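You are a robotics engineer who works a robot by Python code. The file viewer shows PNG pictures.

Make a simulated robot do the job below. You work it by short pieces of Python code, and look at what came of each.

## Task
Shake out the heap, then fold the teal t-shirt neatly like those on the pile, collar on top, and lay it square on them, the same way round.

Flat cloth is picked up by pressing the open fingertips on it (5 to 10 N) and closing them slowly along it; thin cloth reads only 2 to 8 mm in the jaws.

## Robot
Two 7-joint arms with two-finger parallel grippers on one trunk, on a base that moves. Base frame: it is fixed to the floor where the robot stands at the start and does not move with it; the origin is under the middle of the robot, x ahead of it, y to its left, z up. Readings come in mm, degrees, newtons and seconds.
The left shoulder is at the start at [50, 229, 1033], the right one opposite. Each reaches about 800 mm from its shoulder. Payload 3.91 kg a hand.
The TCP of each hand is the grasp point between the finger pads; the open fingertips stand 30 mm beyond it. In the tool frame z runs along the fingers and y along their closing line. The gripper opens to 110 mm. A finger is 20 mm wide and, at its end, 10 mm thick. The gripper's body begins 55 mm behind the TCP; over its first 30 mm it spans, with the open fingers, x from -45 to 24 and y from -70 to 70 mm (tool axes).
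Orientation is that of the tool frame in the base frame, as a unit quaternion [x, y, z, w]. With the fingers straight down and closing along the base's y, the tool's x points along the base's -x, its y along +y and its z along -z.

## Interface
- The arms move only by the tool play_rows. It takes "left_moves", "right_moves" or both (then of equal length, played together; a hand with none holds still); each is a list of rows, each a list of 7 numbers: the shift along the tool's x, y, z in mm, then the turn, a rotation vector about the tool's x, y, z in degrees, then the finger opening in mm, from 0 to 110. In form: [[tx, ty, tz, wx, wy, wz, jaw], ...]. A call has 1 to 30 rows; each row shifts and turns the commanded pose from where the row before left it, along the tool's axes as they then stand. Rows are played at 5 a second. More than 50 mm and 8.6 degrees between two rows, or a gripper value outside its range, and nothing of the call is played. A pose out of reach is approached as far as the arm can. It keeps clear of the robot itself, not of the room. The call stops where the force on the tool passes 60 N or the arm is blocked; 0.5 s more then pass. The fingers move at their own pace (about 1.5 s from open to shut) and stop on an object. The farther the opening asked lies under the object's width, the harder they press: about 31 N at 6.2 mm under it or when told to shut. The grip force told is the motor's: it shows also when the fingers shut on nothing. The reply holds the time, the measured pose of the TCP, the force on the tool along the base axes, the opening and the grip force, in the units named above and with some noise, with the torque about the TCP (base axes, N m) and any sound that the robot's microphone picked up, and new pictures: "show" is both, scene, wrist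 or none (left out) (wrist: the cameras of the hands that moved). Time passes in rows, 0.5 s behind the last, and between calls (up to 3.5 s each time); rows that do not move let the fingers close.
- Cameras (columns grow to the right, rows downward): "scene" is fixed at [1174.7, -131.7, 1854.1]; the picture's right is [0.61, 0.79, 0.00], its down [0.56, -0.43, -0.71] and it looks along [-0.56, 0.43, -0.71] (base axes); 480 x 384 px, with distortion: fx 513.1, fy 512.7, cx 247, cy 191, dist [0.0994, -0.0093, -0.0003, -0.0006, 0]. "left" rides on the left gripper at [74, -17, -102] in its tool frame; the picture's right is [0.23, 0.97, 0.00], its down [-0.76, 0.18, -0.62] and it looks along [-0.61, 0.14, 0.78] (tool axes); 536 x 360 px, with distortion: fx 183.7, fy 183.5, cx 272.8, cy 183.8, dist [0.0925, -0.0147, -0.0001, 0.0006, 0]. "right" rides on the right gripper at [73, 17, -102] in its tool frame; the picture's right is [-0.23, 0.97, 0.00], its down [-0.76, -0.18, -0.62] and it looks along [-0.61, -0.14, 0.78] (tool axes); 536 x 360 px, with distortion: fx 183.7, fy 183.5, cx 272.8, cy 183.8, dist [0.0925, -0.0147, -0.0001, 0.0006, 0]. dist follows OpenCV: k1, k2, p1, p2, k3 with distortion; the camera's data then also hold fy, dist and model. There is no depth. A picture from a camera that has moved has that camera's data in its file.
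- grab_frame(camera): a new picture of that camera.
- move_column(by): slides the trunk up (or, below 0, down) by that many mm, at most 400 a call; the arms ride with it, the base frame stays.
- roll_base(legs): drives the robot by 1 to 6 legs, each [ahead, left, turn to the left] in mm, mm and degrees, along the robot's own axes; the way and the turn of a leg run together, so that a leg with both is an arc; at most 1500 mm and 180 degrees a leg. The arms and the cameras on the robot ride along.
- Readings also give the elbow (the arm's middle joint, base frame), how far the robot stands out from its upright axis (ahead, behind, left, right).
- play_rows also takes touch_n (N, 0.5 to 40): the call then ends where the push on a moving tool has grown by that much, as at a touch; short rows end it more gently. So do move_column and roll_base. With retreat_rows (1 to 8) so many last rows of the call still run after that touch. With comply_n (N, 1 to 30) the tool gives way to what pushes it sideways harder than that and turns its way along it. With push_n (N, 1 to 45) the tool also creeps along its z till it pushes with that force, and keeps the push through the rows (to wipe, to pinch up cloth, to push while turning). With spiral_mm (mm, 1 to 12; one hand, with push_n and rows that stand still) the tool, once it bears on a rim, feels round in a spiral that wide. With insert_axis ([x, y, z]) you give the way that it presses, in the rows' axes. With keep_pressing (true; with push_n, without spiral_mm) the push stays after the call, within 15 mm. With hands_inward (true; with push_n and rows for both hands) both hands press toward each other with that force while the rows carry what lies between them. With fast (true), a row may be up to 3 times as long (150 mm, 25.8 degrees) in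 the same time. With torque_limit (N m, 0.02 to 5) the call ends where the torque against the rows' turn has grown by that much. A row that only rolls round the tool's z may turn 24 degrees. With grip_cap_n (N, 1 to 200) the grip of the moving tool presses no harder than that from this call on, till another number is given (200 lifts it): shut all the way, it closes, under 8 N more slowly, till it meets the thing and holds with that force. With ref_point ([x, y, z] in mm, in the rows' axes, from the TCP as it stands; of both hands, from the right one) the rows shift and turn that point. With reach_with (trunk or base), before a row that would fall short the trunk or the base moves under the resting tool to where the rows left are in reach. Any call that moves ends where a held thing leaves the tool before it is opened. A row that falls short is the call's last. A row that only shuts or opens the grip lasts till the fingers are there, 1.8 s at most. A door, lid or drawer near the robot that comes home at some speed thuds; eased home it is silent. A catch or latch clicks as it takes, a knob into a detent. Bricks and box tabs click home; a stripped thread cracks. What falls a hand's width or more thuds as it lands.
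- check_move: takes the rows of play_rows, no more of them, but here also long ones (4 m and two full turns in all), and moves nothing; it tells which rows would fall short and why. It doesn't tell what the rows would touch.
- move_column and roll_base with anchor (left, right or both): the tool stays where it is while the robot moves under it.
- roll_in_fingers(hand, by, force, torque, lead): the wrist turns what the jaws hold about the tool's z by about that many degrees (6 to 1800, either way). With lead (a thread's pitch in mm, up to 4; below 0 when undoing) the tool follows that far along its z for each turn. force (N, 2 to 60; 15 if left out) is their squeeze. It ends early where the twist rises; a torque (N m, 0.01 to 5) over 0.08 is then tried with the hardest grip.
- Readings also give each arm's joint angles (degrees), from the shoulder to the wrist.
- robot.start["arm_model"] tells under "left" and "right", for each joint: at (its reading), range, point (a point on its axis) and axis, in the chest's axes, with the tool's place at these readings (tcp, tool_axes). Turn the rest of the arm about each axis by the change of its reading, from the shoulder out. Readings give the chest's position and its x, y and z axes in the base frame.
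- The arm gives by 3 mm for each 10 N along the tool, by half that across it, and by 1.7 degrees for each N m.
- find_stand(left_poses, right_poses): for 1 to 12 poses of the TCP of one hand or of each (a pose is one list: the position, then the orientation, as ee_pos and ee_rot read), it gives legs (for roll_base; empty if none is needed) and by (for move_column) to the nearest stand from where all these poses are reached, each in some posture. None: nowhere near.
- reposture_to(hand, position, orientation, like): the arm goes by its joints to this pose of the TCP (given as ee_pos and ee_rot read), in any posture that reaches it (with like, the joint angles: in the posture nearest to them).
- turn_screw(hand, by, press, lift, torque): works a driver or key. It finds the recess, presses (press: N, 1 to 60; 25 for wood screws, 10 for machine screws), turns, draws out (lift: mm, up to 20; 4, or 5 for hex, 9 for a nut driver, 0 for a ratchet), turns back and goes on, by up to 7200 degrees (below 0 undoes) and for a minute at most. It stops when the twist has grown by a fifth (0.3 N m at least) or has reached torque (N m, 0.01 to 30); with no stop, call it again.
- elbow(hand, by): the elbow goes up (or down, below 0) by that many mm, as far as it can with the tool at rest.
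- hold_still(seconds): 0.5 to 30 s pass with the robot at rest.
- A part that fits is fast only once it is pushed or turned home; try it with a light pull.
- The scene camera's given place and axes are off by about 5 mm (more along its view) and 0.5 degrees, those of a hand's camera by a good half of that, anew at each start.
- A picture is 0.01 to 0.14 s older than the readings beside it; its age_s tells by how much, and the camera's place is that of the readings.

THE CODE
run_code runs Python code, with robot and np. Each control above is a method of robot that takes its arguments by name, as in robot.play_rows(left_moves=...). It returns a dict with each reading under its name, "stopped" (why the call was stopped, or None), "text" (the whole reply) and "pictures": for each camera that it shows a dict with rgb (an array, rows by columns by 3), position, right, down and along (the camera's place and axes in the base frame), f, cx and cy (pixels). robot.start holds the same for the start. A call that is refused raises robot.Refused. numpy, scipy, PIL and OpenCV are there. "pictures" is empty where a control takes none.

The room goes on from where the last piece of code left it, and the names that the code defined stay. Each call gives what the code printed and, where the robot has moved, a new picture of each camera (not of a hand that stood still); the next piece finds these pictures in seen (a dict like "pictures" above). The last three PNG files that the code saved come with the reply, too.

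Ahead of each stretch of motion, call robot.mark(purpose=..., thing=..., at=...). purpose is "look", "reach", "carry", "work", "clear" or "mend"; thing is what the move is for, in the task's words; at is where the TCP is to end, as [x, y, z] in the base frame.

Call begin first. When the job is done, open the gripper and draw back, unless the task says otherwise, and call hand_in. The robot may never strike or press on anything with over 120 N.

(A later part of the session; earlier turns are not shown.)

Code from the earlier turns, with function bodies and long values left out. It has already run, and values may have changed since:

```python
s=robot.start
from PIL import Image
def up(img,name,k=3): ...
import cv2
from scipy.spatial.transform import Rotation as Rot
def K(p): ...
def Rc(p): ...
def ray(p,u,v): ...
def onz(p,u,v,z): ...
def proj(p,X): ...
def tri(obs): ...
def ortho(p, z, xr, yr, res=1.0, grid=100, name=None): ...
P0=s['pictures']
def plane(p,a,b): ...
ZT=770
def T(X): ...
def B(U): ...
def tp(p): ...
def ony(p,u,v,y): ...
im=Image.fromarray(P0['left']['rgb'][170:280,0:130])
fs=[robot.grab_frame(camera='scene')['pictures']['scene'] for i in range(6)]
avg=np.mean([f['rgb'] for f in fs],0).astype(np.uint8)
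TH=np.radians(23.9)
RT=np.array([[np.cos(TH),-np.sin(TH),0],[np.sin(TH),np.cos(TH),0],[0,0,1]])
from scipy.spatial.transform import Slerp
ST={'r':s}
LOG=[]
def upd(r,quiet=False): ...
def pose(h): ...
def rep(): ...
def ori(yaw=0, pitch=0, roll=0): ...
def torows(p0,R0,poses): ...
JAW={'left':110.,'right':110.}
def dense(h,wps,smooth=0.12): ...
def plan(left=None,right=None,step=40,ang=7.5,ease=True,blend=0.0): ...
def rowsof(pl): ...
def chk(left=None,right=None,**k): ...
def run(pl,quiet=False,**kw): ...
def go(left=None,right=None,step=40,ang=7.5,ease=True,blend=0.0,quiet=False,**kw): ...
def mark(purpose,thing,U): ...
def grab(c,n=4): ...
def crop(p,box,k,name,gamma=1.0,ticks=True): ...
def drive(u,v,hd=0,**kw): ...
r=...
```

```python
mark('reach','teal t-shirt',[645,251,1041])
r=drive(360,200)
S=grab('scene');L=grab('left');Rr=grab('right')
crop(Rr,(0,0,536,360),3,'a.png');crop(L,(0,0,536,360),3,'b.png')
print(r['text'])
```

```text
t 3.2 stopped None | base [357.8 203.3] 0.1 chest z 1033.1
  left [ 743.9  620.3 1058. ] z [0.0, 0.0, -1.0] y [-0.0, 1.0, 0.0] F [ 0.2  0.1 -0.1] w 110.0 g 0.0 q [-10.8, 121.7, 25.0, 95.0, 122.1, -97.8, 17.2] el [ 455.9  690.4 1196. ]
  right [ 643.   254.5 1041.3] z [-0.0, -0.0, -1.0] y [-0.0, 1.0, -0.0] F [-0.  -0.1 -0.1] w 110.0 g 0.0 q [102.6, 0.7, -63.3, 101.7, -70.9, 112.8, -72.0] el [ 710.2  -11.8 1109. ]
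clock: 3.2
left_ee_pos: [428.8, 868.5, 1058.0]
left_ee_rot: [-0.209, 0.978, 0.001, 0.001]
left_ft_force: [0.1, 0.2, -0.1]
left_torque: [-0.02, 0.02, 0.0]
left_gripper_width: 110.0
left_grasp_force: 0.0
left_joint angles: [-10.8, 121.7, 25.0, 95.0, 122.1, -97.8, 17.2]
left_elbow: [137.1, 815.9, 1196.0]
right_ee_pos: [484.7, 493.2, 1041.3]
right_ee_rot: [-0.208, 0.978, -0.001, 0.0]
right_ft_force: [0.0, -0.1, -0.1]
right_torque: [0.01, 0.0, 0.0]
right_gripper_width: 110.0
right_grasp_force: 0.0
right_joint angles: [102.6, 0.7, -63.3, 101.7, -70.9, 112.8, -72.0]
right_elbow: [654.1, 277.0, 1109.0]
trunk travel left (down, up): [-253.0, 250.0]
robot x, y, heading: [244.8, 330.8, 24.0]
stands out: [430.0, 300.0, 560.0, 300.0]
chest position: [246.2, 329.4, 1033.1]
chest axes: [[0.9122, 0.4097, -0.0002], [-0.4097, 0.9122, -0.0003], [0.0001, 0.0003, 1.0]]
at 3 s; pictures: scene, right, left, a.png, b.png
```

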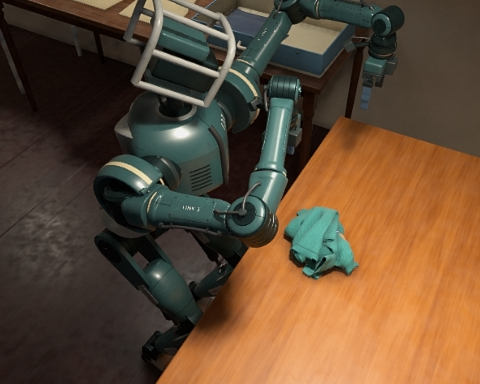

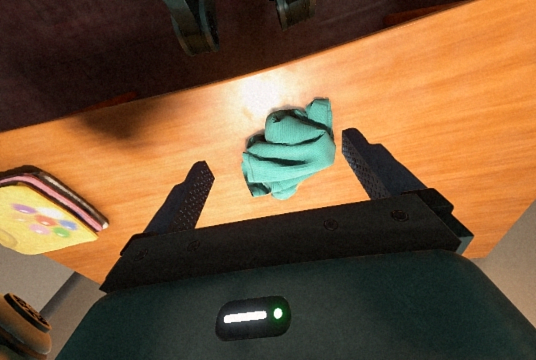

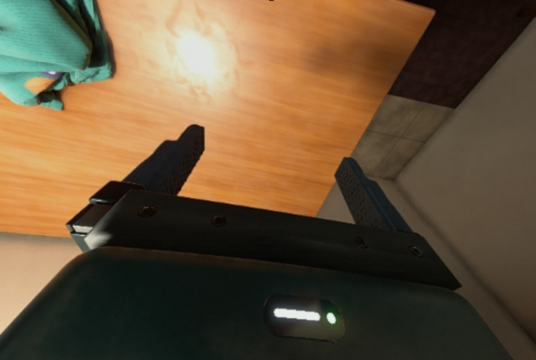

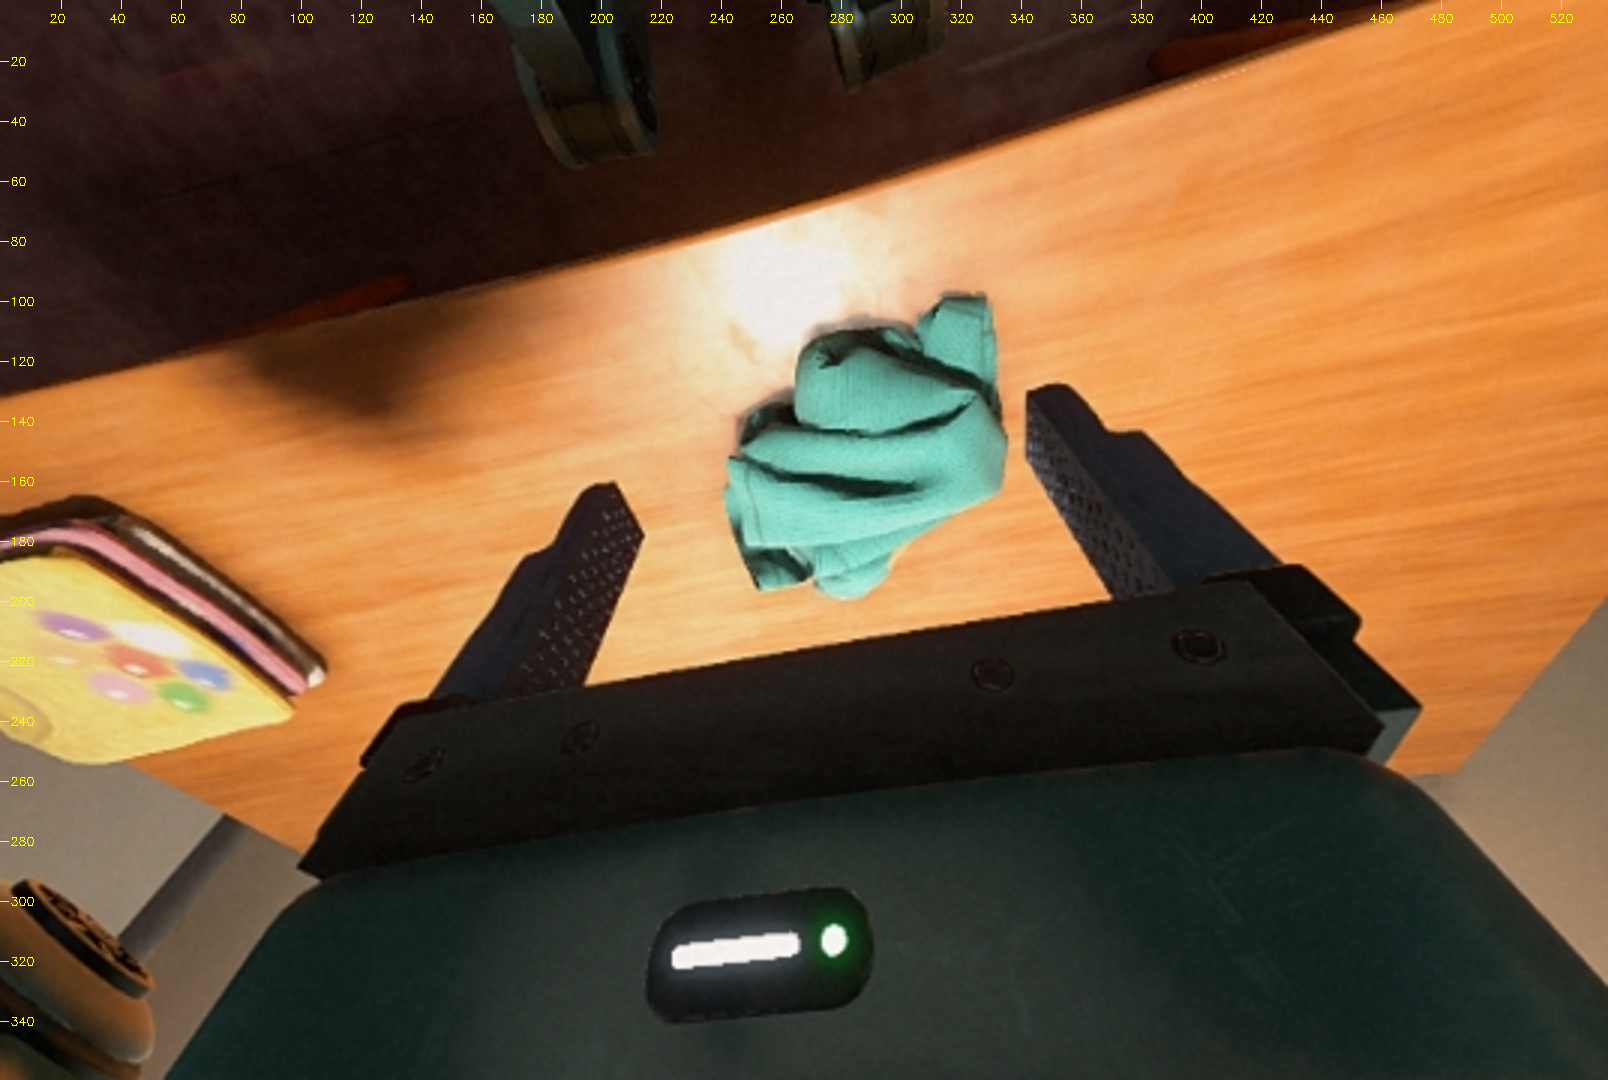

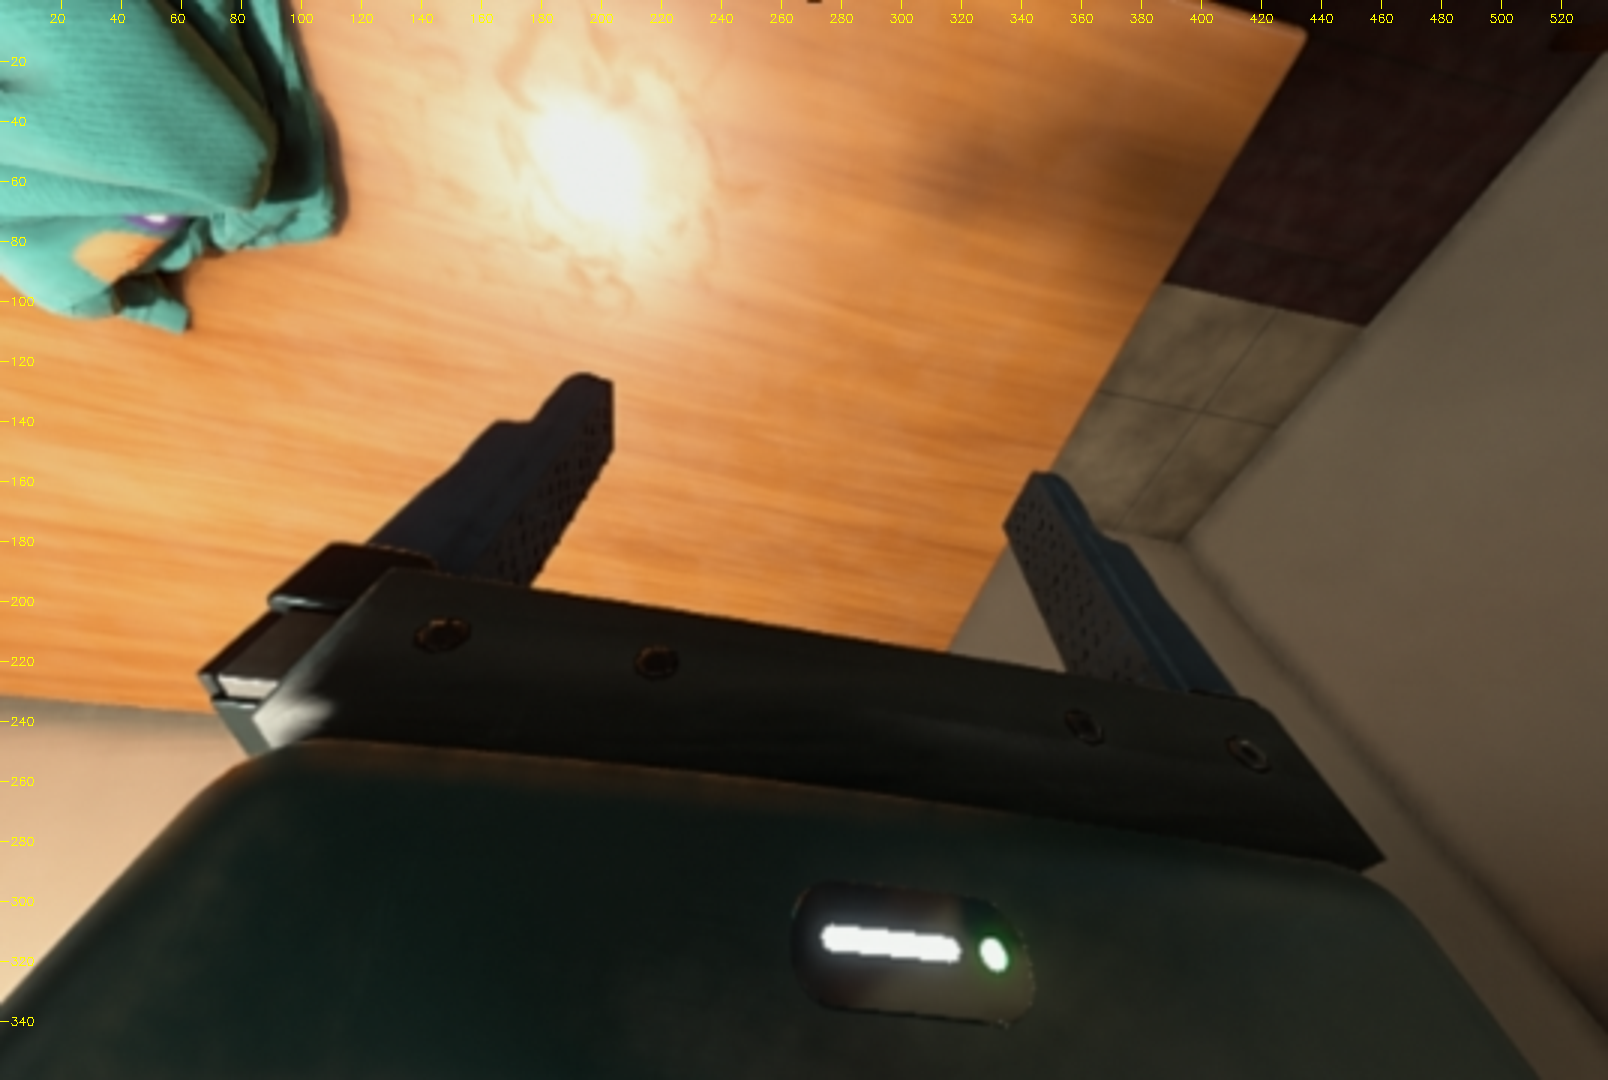

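```python
print('corner',tri([(S,340,116.7),(L,435,11)]))
PR1=Rr;PL1=L;PS1=S
Pl0=tp(P0['left'])
a=ortho(Rr,815,(600,1050),(-650,-150),0.7,50);b=ortho(Pl0,815,(600,1050),(-650,-150),0.7,50)
Image.fromarray(np.hstack([a,b])).save('a.png')
ims=[ortho(p,800,(620,960),(120,460),0.6,50) for p in (S,Rr,L)]
Image.fromarray(np.hstack(ims)).save('b.png')
crop(Rr,(225,85,350,210),9,'c.png',1.6)
```

```text
corner (array([606.2, 835.9, 765.9]), [4.3, 4.3])
at 3 s; pictures: a.png, b.png, c.png
```

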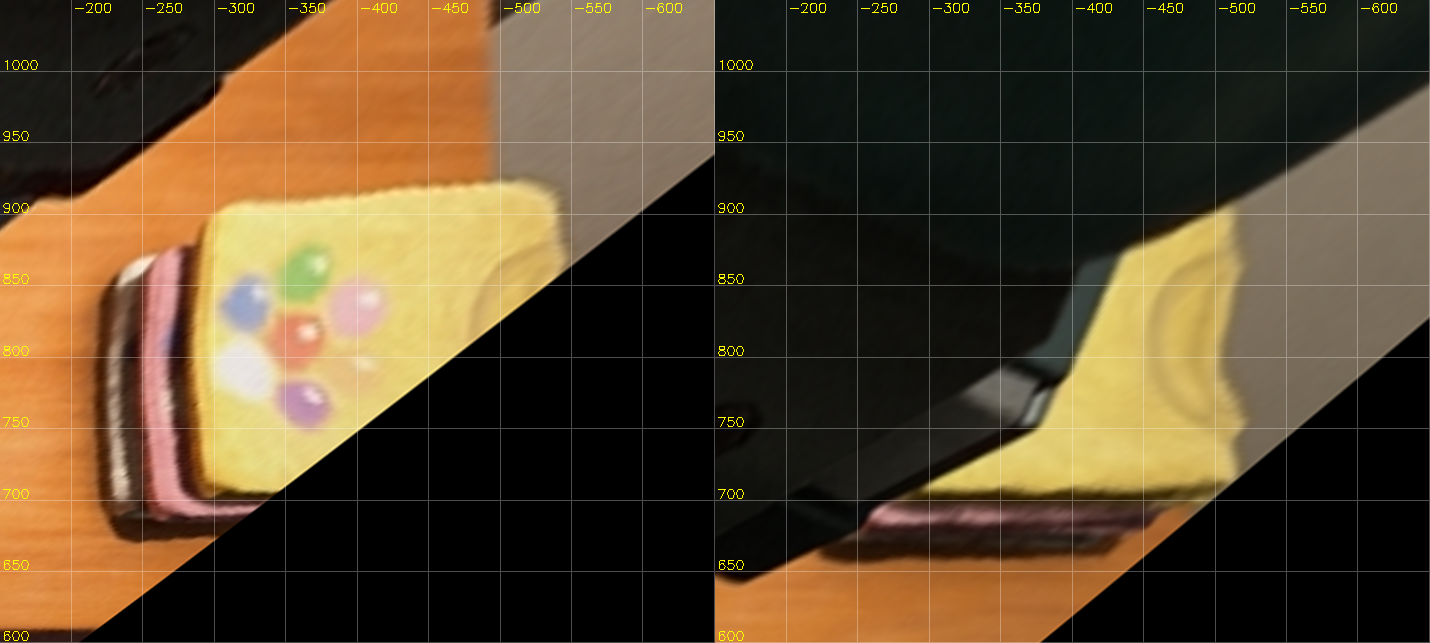

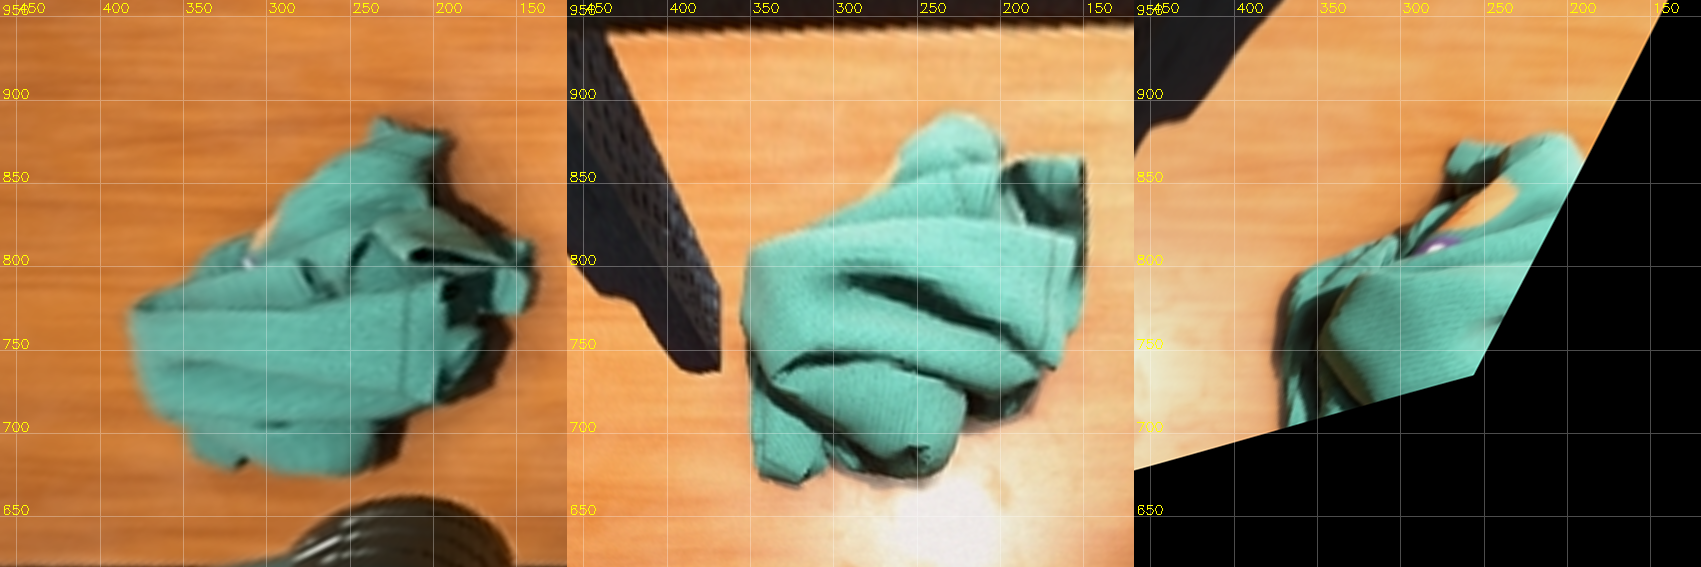

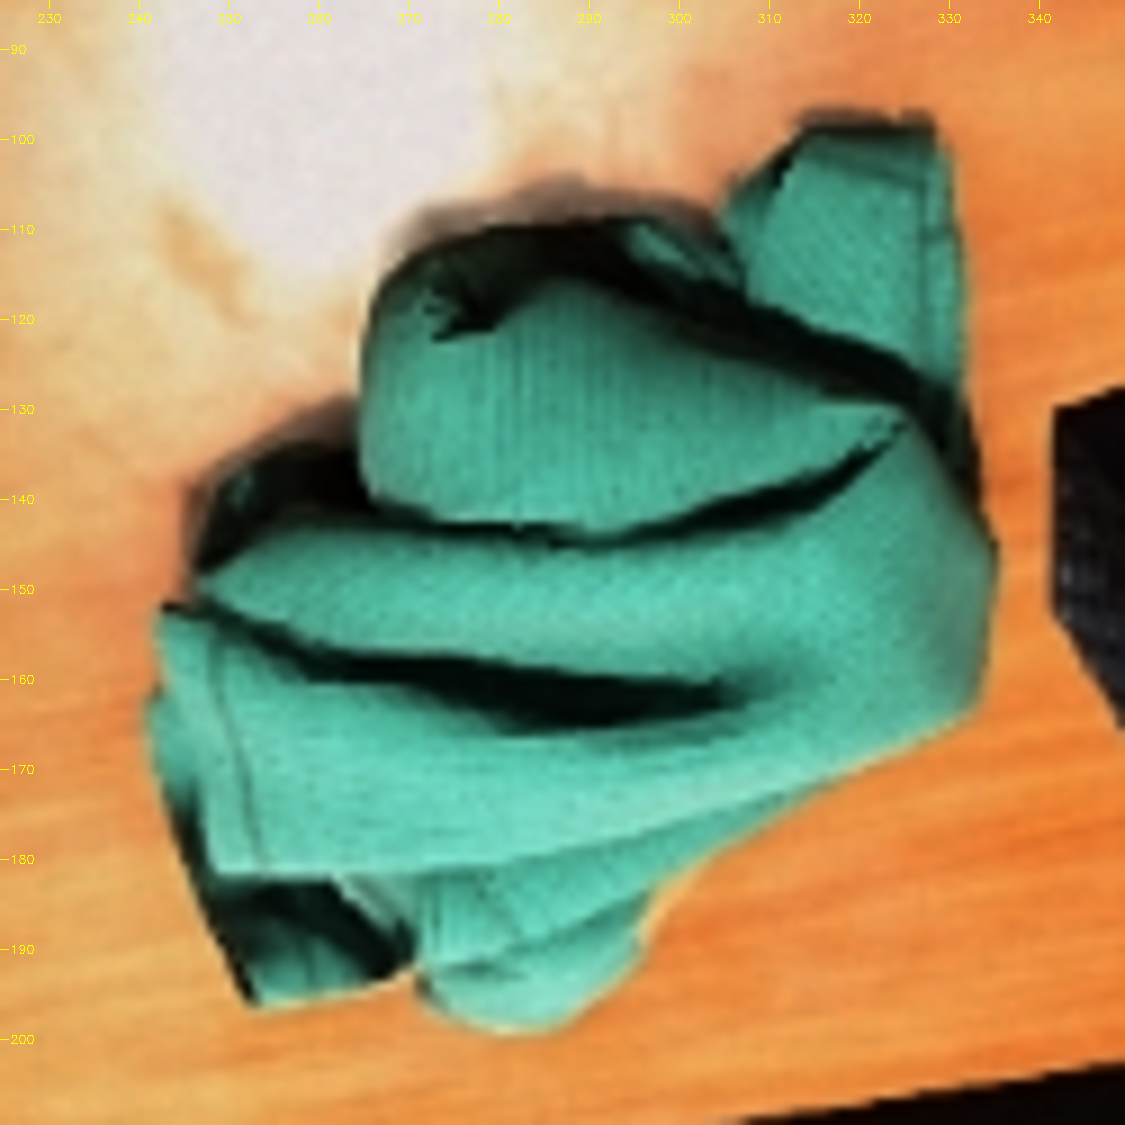

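```python
Lw=[([745,345,960],ori(0,0),60)]; Rw=[([770,-365,1060],ori(0,0),110)]
chk(Lw,Rw)
```

```text
right hand would fall short: row 15, 16, 17 (row 15: joint 6, 7 at its end (1 is at the shoulder); short by 4.0 mm and 0.0 degrees; another posture of the arm reaches the last pose; with reach_with the robot looks for a place from which the rows are in reach)
at 3 s; pictures: scene
```

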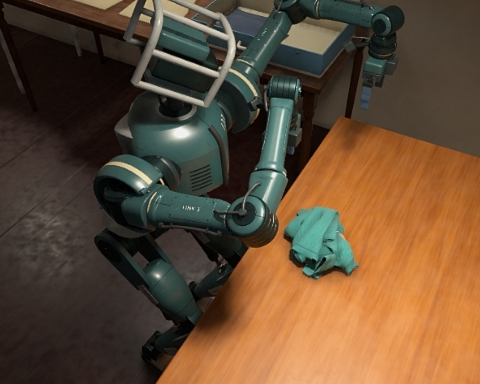

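```python
AM=s['arm_model']
def fk(h,q,full=False):
    m=AM[h]; R=np.eye(3); t=np.zeros(3); pts=[]
    for i in range(7):
        a=np.array(m['axis'][i]);a=a/np.linalg.norm(a); c=np.array(m['point'][i])
        pts.append(R@c+t)
        Ri=Rot.from_rotvec(a*np.radians(q[i]-m['at'][i])).as_matrix()
        t=t+R@(c-Ri@c); R=R@Ri
    p=R@np.array(m['tcp'])+t; Rt=R@np.array(m['tool_axes']).T
    return (p,Rt,pts) if full else (p,Rt)
for h in ('left','right'):
    p,Rt,pts=fk(h,ST['r'][h+'_joint angles'],True); print(h,p,np.array(pts))
    print(np.linalg.norm(pts[3]-pts[1]),np.linalg.norm(pts[5]-pts[3]),np.linalg.norm(p-pts[5]))
Lw=[([745,345,960],ori(0,0),60)]; Rw=[([770,-350,1040],ori(-25,0),110)]
_=chk(Lw,Rw)
```

```text
left [387.5 417.   25.6] [[ 50.  164.6   0. ]
 [ 50.  229.    0. ]
 [ 59.2 308.2  48. ]
 [ 99.6 488.3 163.7]
 [194.1 476.5 187.5]
 [386.9 416.3 215.6]
 [387.1 416.5 160.6]]
310.6604242461026 300.70399130141413 190.00084210560155
right [284.7  51.7   8.8] [[  50.  -164.6    0. ]
 [  50.  -229.     0. ]
 [ 140.8 -230.1   20.3]
 [ 350.7 -215.    76.4]
 [ 342.3 -127.3  119.7]
 [ 284.5   51.7  198.8]
 [ 284.5   51.6  143.8]]
310.61725401038865 300.7173756203655 190.0001315885468
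every row is in reach
at 3 s; pictures: scene
```

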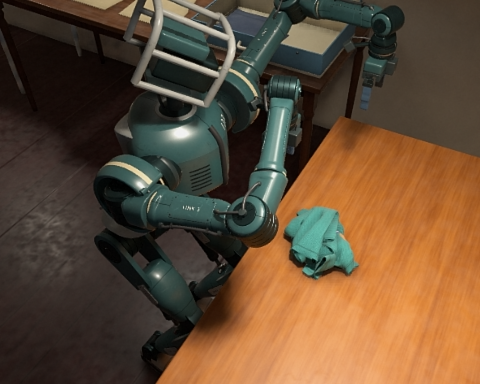

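```python
mark('reach','teal t-shirt',[745,345,960])
r=go(Lw,Rw,step=45)
S=grab('scene');L=grab('left');Rr=grab('right')
PR2=Rr;PL2=L
ortho(Rr,825,(600,1000),(-620,-180),0.45,50,'a.png')
crop(L,(100,0,400,220),5,'b.png',1.2)
ortho(L,790,(620,960),(120,460),0.35,50,'c.png');
```

```text
t 6.6 stopped None | base [358.2 203.5] 0.1 chest z 1032.1
  left [744.5 344.8 959.8] z [0.0, 0.01, -1.0] y [0.0, 1.0, 0.01] F [-0.2  0.1  0. ] w 61.2 g 0.2 q [-44.5, 144.3, 58.6, 113.7, 122.7, -76.3, 63.3] el [ 597.5  598.1 1211.1]
  right [ 769.7 -350.6 1039.4] z [0.0, 0.01, -1.0] y [0.42, 0.91, 0.01] F [ 0.4 -0.8 -0.3] w 110.0 g 0.0 q [133.0, 72.2, -109.8, 69.9, -85.1, 114.3, -158.5] el [ 498.5 -316.  1104.1]
["left joints allow a turn about the tool's z of: [240.0, -110.0]", "right joints allow a turn about the tool's z of: [330.0, -10.0]"]
at 7 s; pictures: scene, right, left, a.png, b.png, c.png
```

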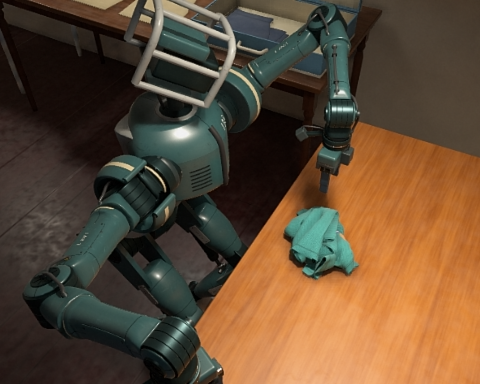

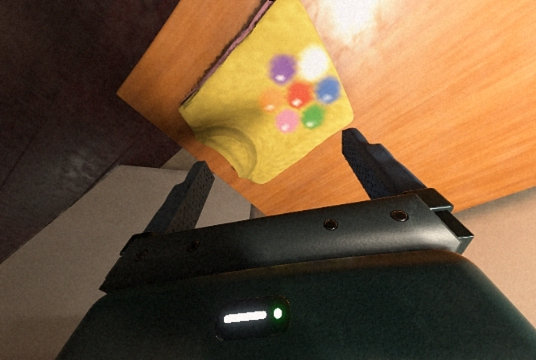

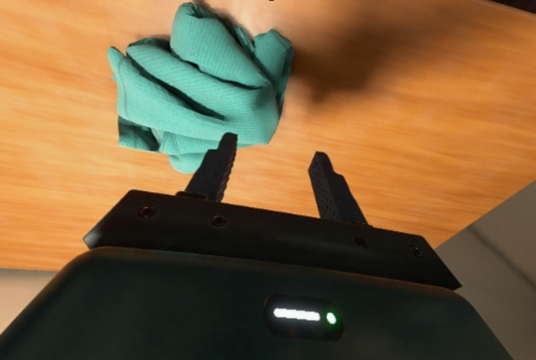

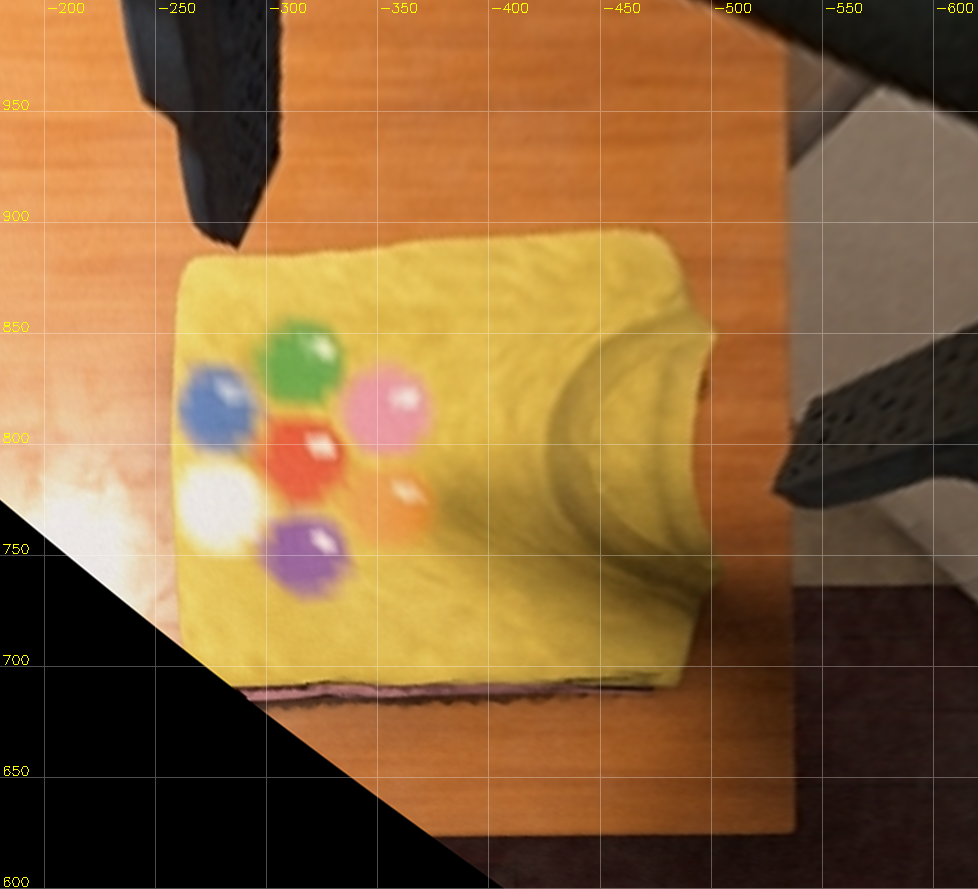

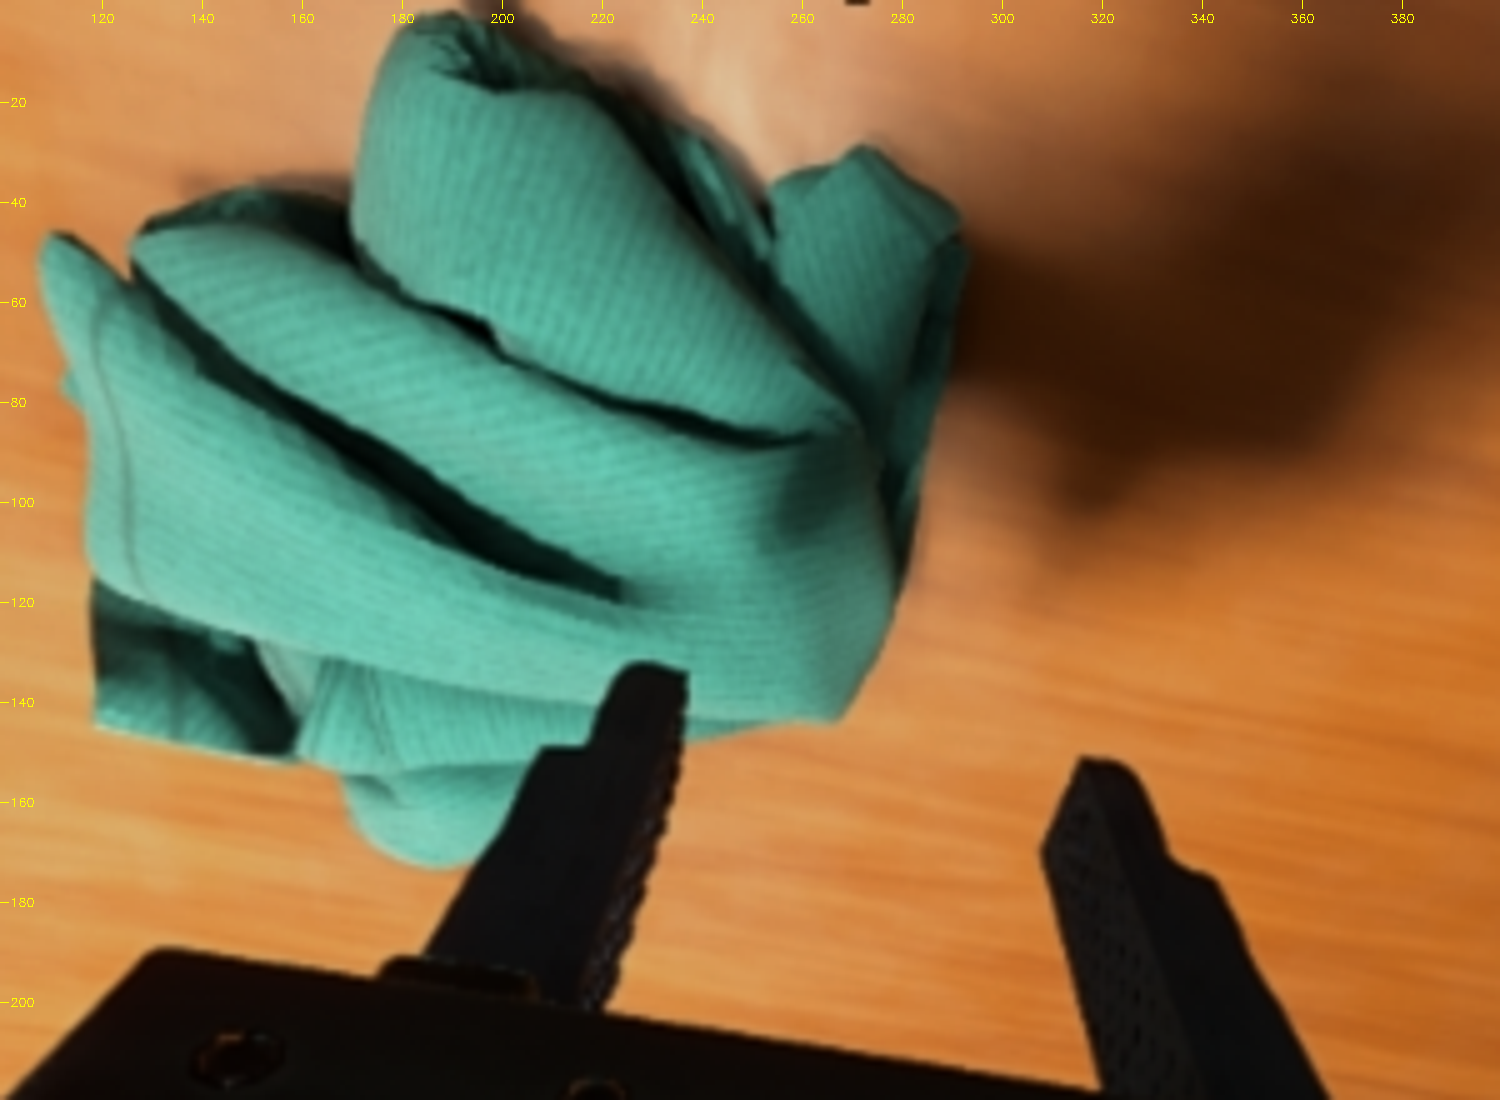

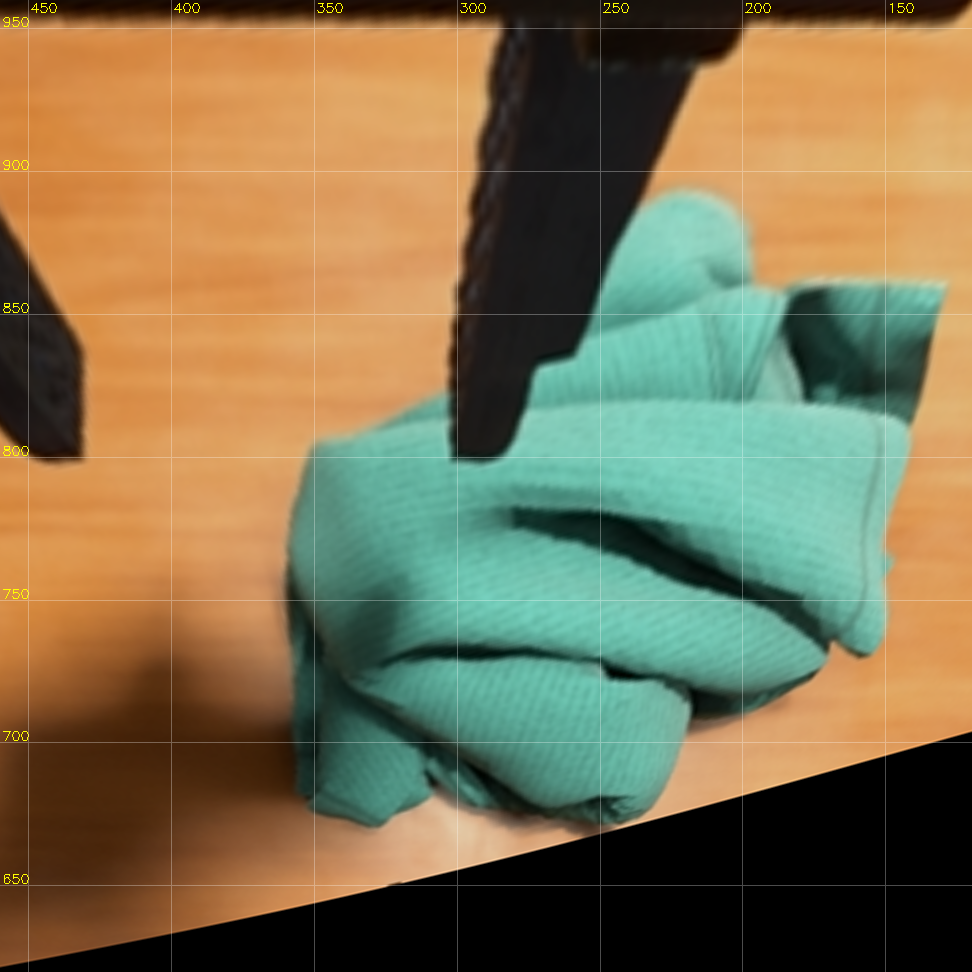

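```python
print(tri([(PL2,272,29),(PR1,313.5,99)]),tri([(PL2,291,44),(PR1,329,99)]),tri([(PL2,254,37),(PR1,305,107)]))
print('hem tip',tri([(PL2,109,47),(PR1,242.5,152)]),tri([(PL2,109,47),(PR1,242.5,152),(PS1,292,247.5)]))
for nm,a,b in [('red',(47,222),(298,101)),('purple',(25,210.5),(280,76)),('green',(63,233.5),(311,122)),('pink',(40,231),(285,126)),('blue',(72,227),(325,96))]:
    print(nm,tri([(PR1,*a),(PR2,*b)]))
print('table corner R',onz(PR2,117,94,770),onz(PR2,117,94,765))
crop(PR2,(160,0,370,200),6,'a.png');crop(PR1,(0,150,130,270),9,'b.png')
```

```text
(array([672.3, 325.1, 786.2]), [3.0, 3.0]) (array([678.9, 350.3, 788.3]), [1.8, 1.8]) (array([683. , 307.8, 784.9]), [1.7, 1.7])
hem tip (array([724.9, 175.7, 825.6]), [1.3, 1.3]) (array([725.4, 178.2, 829. ]), [2.2, 2.5, 3.7])
red (array([ 799.6, -320.3,  834.9]), [2.3, 2.3])
purple (array([ 756. , -322.7,  837.4]), [2.9, 2.9])
green (array([ 840.6, -320.5,  836.9]), [3.1, 3.1])
pink (array([ 819.3, -358.1,  837.4]), [3.4, 3.4])
blue (array([ 823. , -283.4,  835.4]), [6.0, 6.0])
table corner R [ 613.2 -576.5  770. ] [ 611.9 -580.2  765. ]
at 7 s; pictures: a.png, b.png
```

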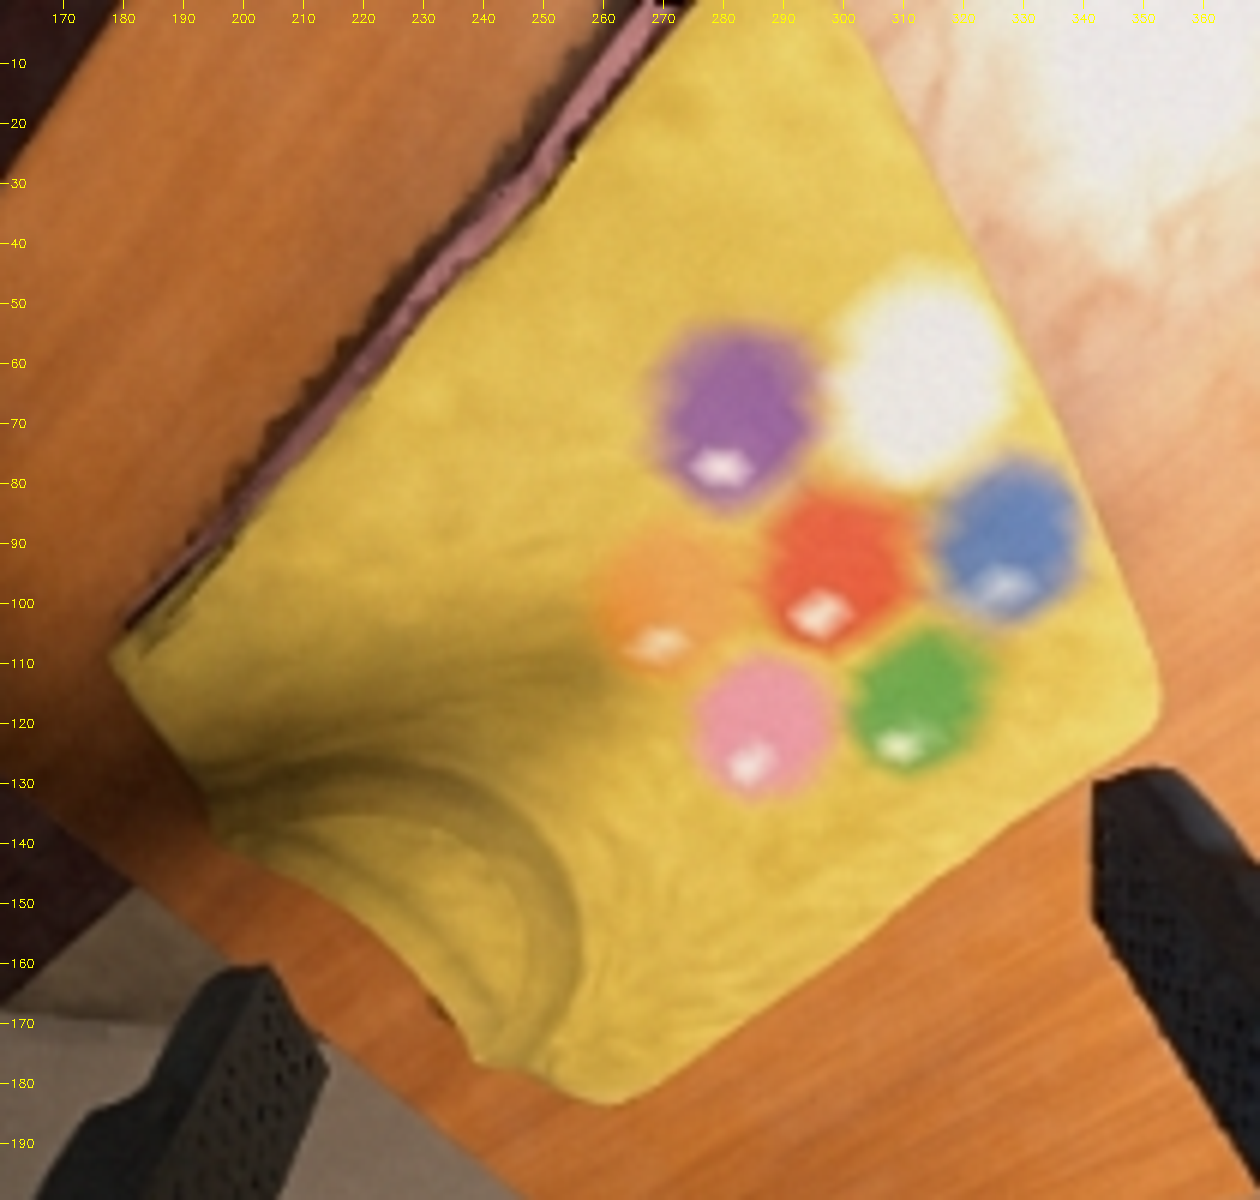

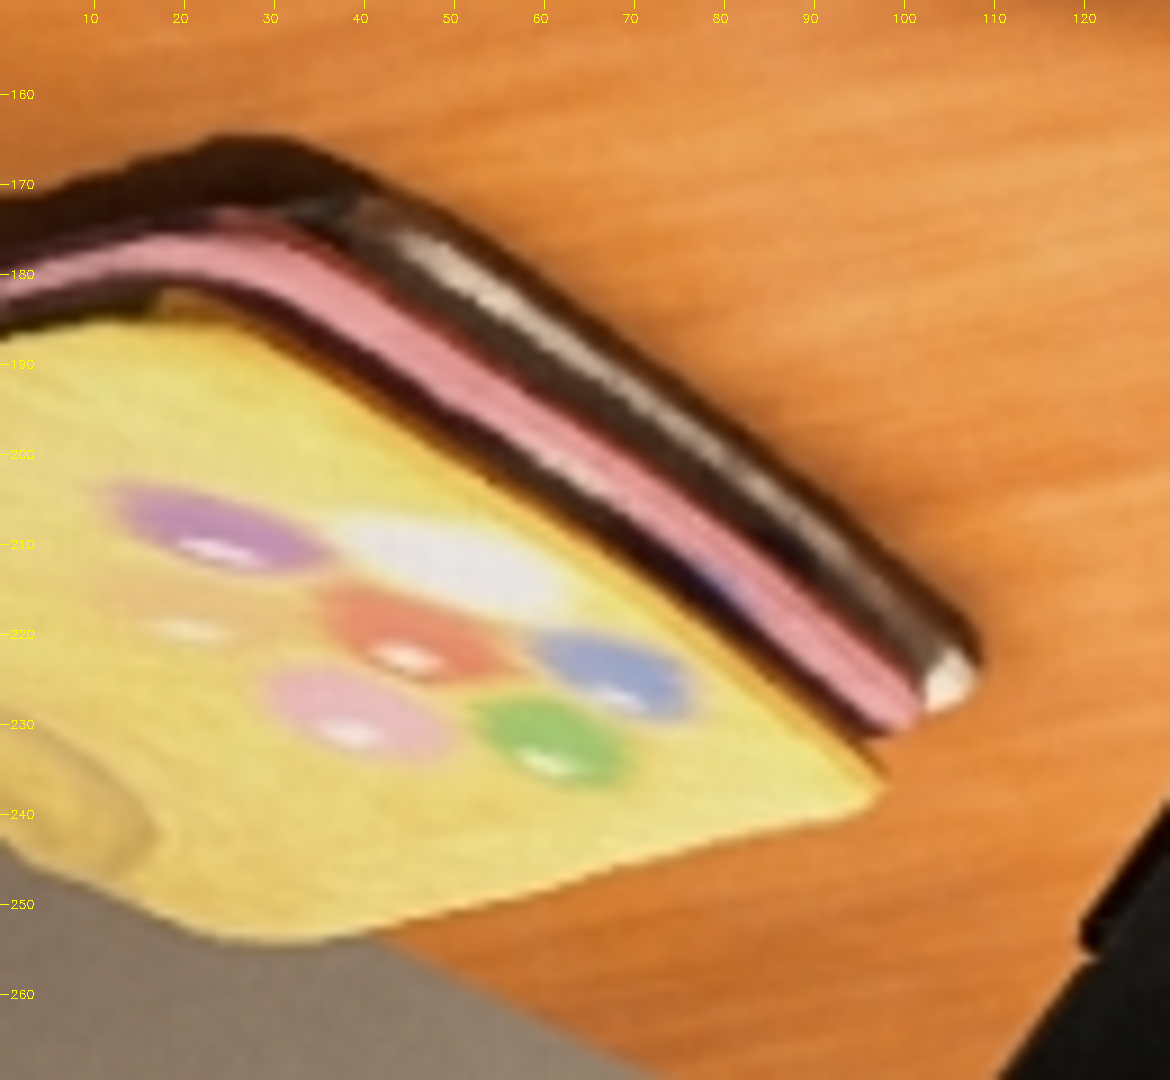

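```python
mark('reach','teal t-shirt',[690,340,800])
r=go([([700,340,880],ori(0,0),52),([690,340,818],ori(0,0),52)],None,step=40,blend=0.7)
L=grab('left',2);crop(L,(150,60,400,240),5,'a.png',1.0)
r=go([([690,340,790],ori(0,0),52)],None,step=4,ease=False,touch_n=6)
L=grab('left',2);crop(L,(150,60,400,240),5,'b.png',1.0)
```

```text
t 8.1 stopped None | base [358.2 203.5] 0.1 chest z 1033.6
  left [690.3 338.7 819.3] z [-0.0, -0.01, -1.0] y [0.0, 1.0, -0.01] F [ 0.5 -0.2  3.5] w 52.6 g 0.0 q [-56.9, 146.6, 48.8, 129.2, 100.2, -56.7, 82.3] el [ 637.7  590.2 1168.2]
  right [ 770.2 -350.4 1039.6] z [0.01, 0.0, -1.0] y [0.42, 0.91, 0.01] F [-0.2 -1.2 -0.6] w 110.0 g 0.1 q [132.9, 72.3, -109.8, 70.2, -85.2, 114.0, -158.3] el [ 498.6 -316.2 1105. ]
["left joints allow a turn about the tool's z of: [250.0, -90.0]"]
t 9.5 stopped stopped in row 3 (left hand): the force on the tool changed by as much as was asked; the commanded pose now lies on the row's line, as far along as the tool got | base [358.1 203.4] 0.1 chest z 1033.4
  left [690.2 338.4 818.8] z [0.0, -0.01, -1.0] y [0.0, 1.0, -0.01] F [0.9 0.1 4. ] w 52.3 g 0.1 q [-56.8, 146.5, 48.6, 129.4, 99.9, -56.4, 82.5] el [ 636.9  590.6 1167.9]
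  right [ 770.  -350.4 1039.5] z [0.01, 0.0, -1.0] y [0.42, 0.91, 0.01] F [-0.2 -1.  -0.1] w 110.0 g 0.0 q [132.9, 72.3, -109.8, 70.2, -85.2, 114.0, -158.3] el [ 498.4 -317.2 1105. ]
["left joints allow a turn about the tool's z of: [250.0, -90.0]", "stopped in row 3 (left hand): the force on the tool changed by as much as was asked; the commanded pose now lies on the row's line, as far along as the tool got"]
at 10 s; pictures: scene, left, a.png, b.png
```

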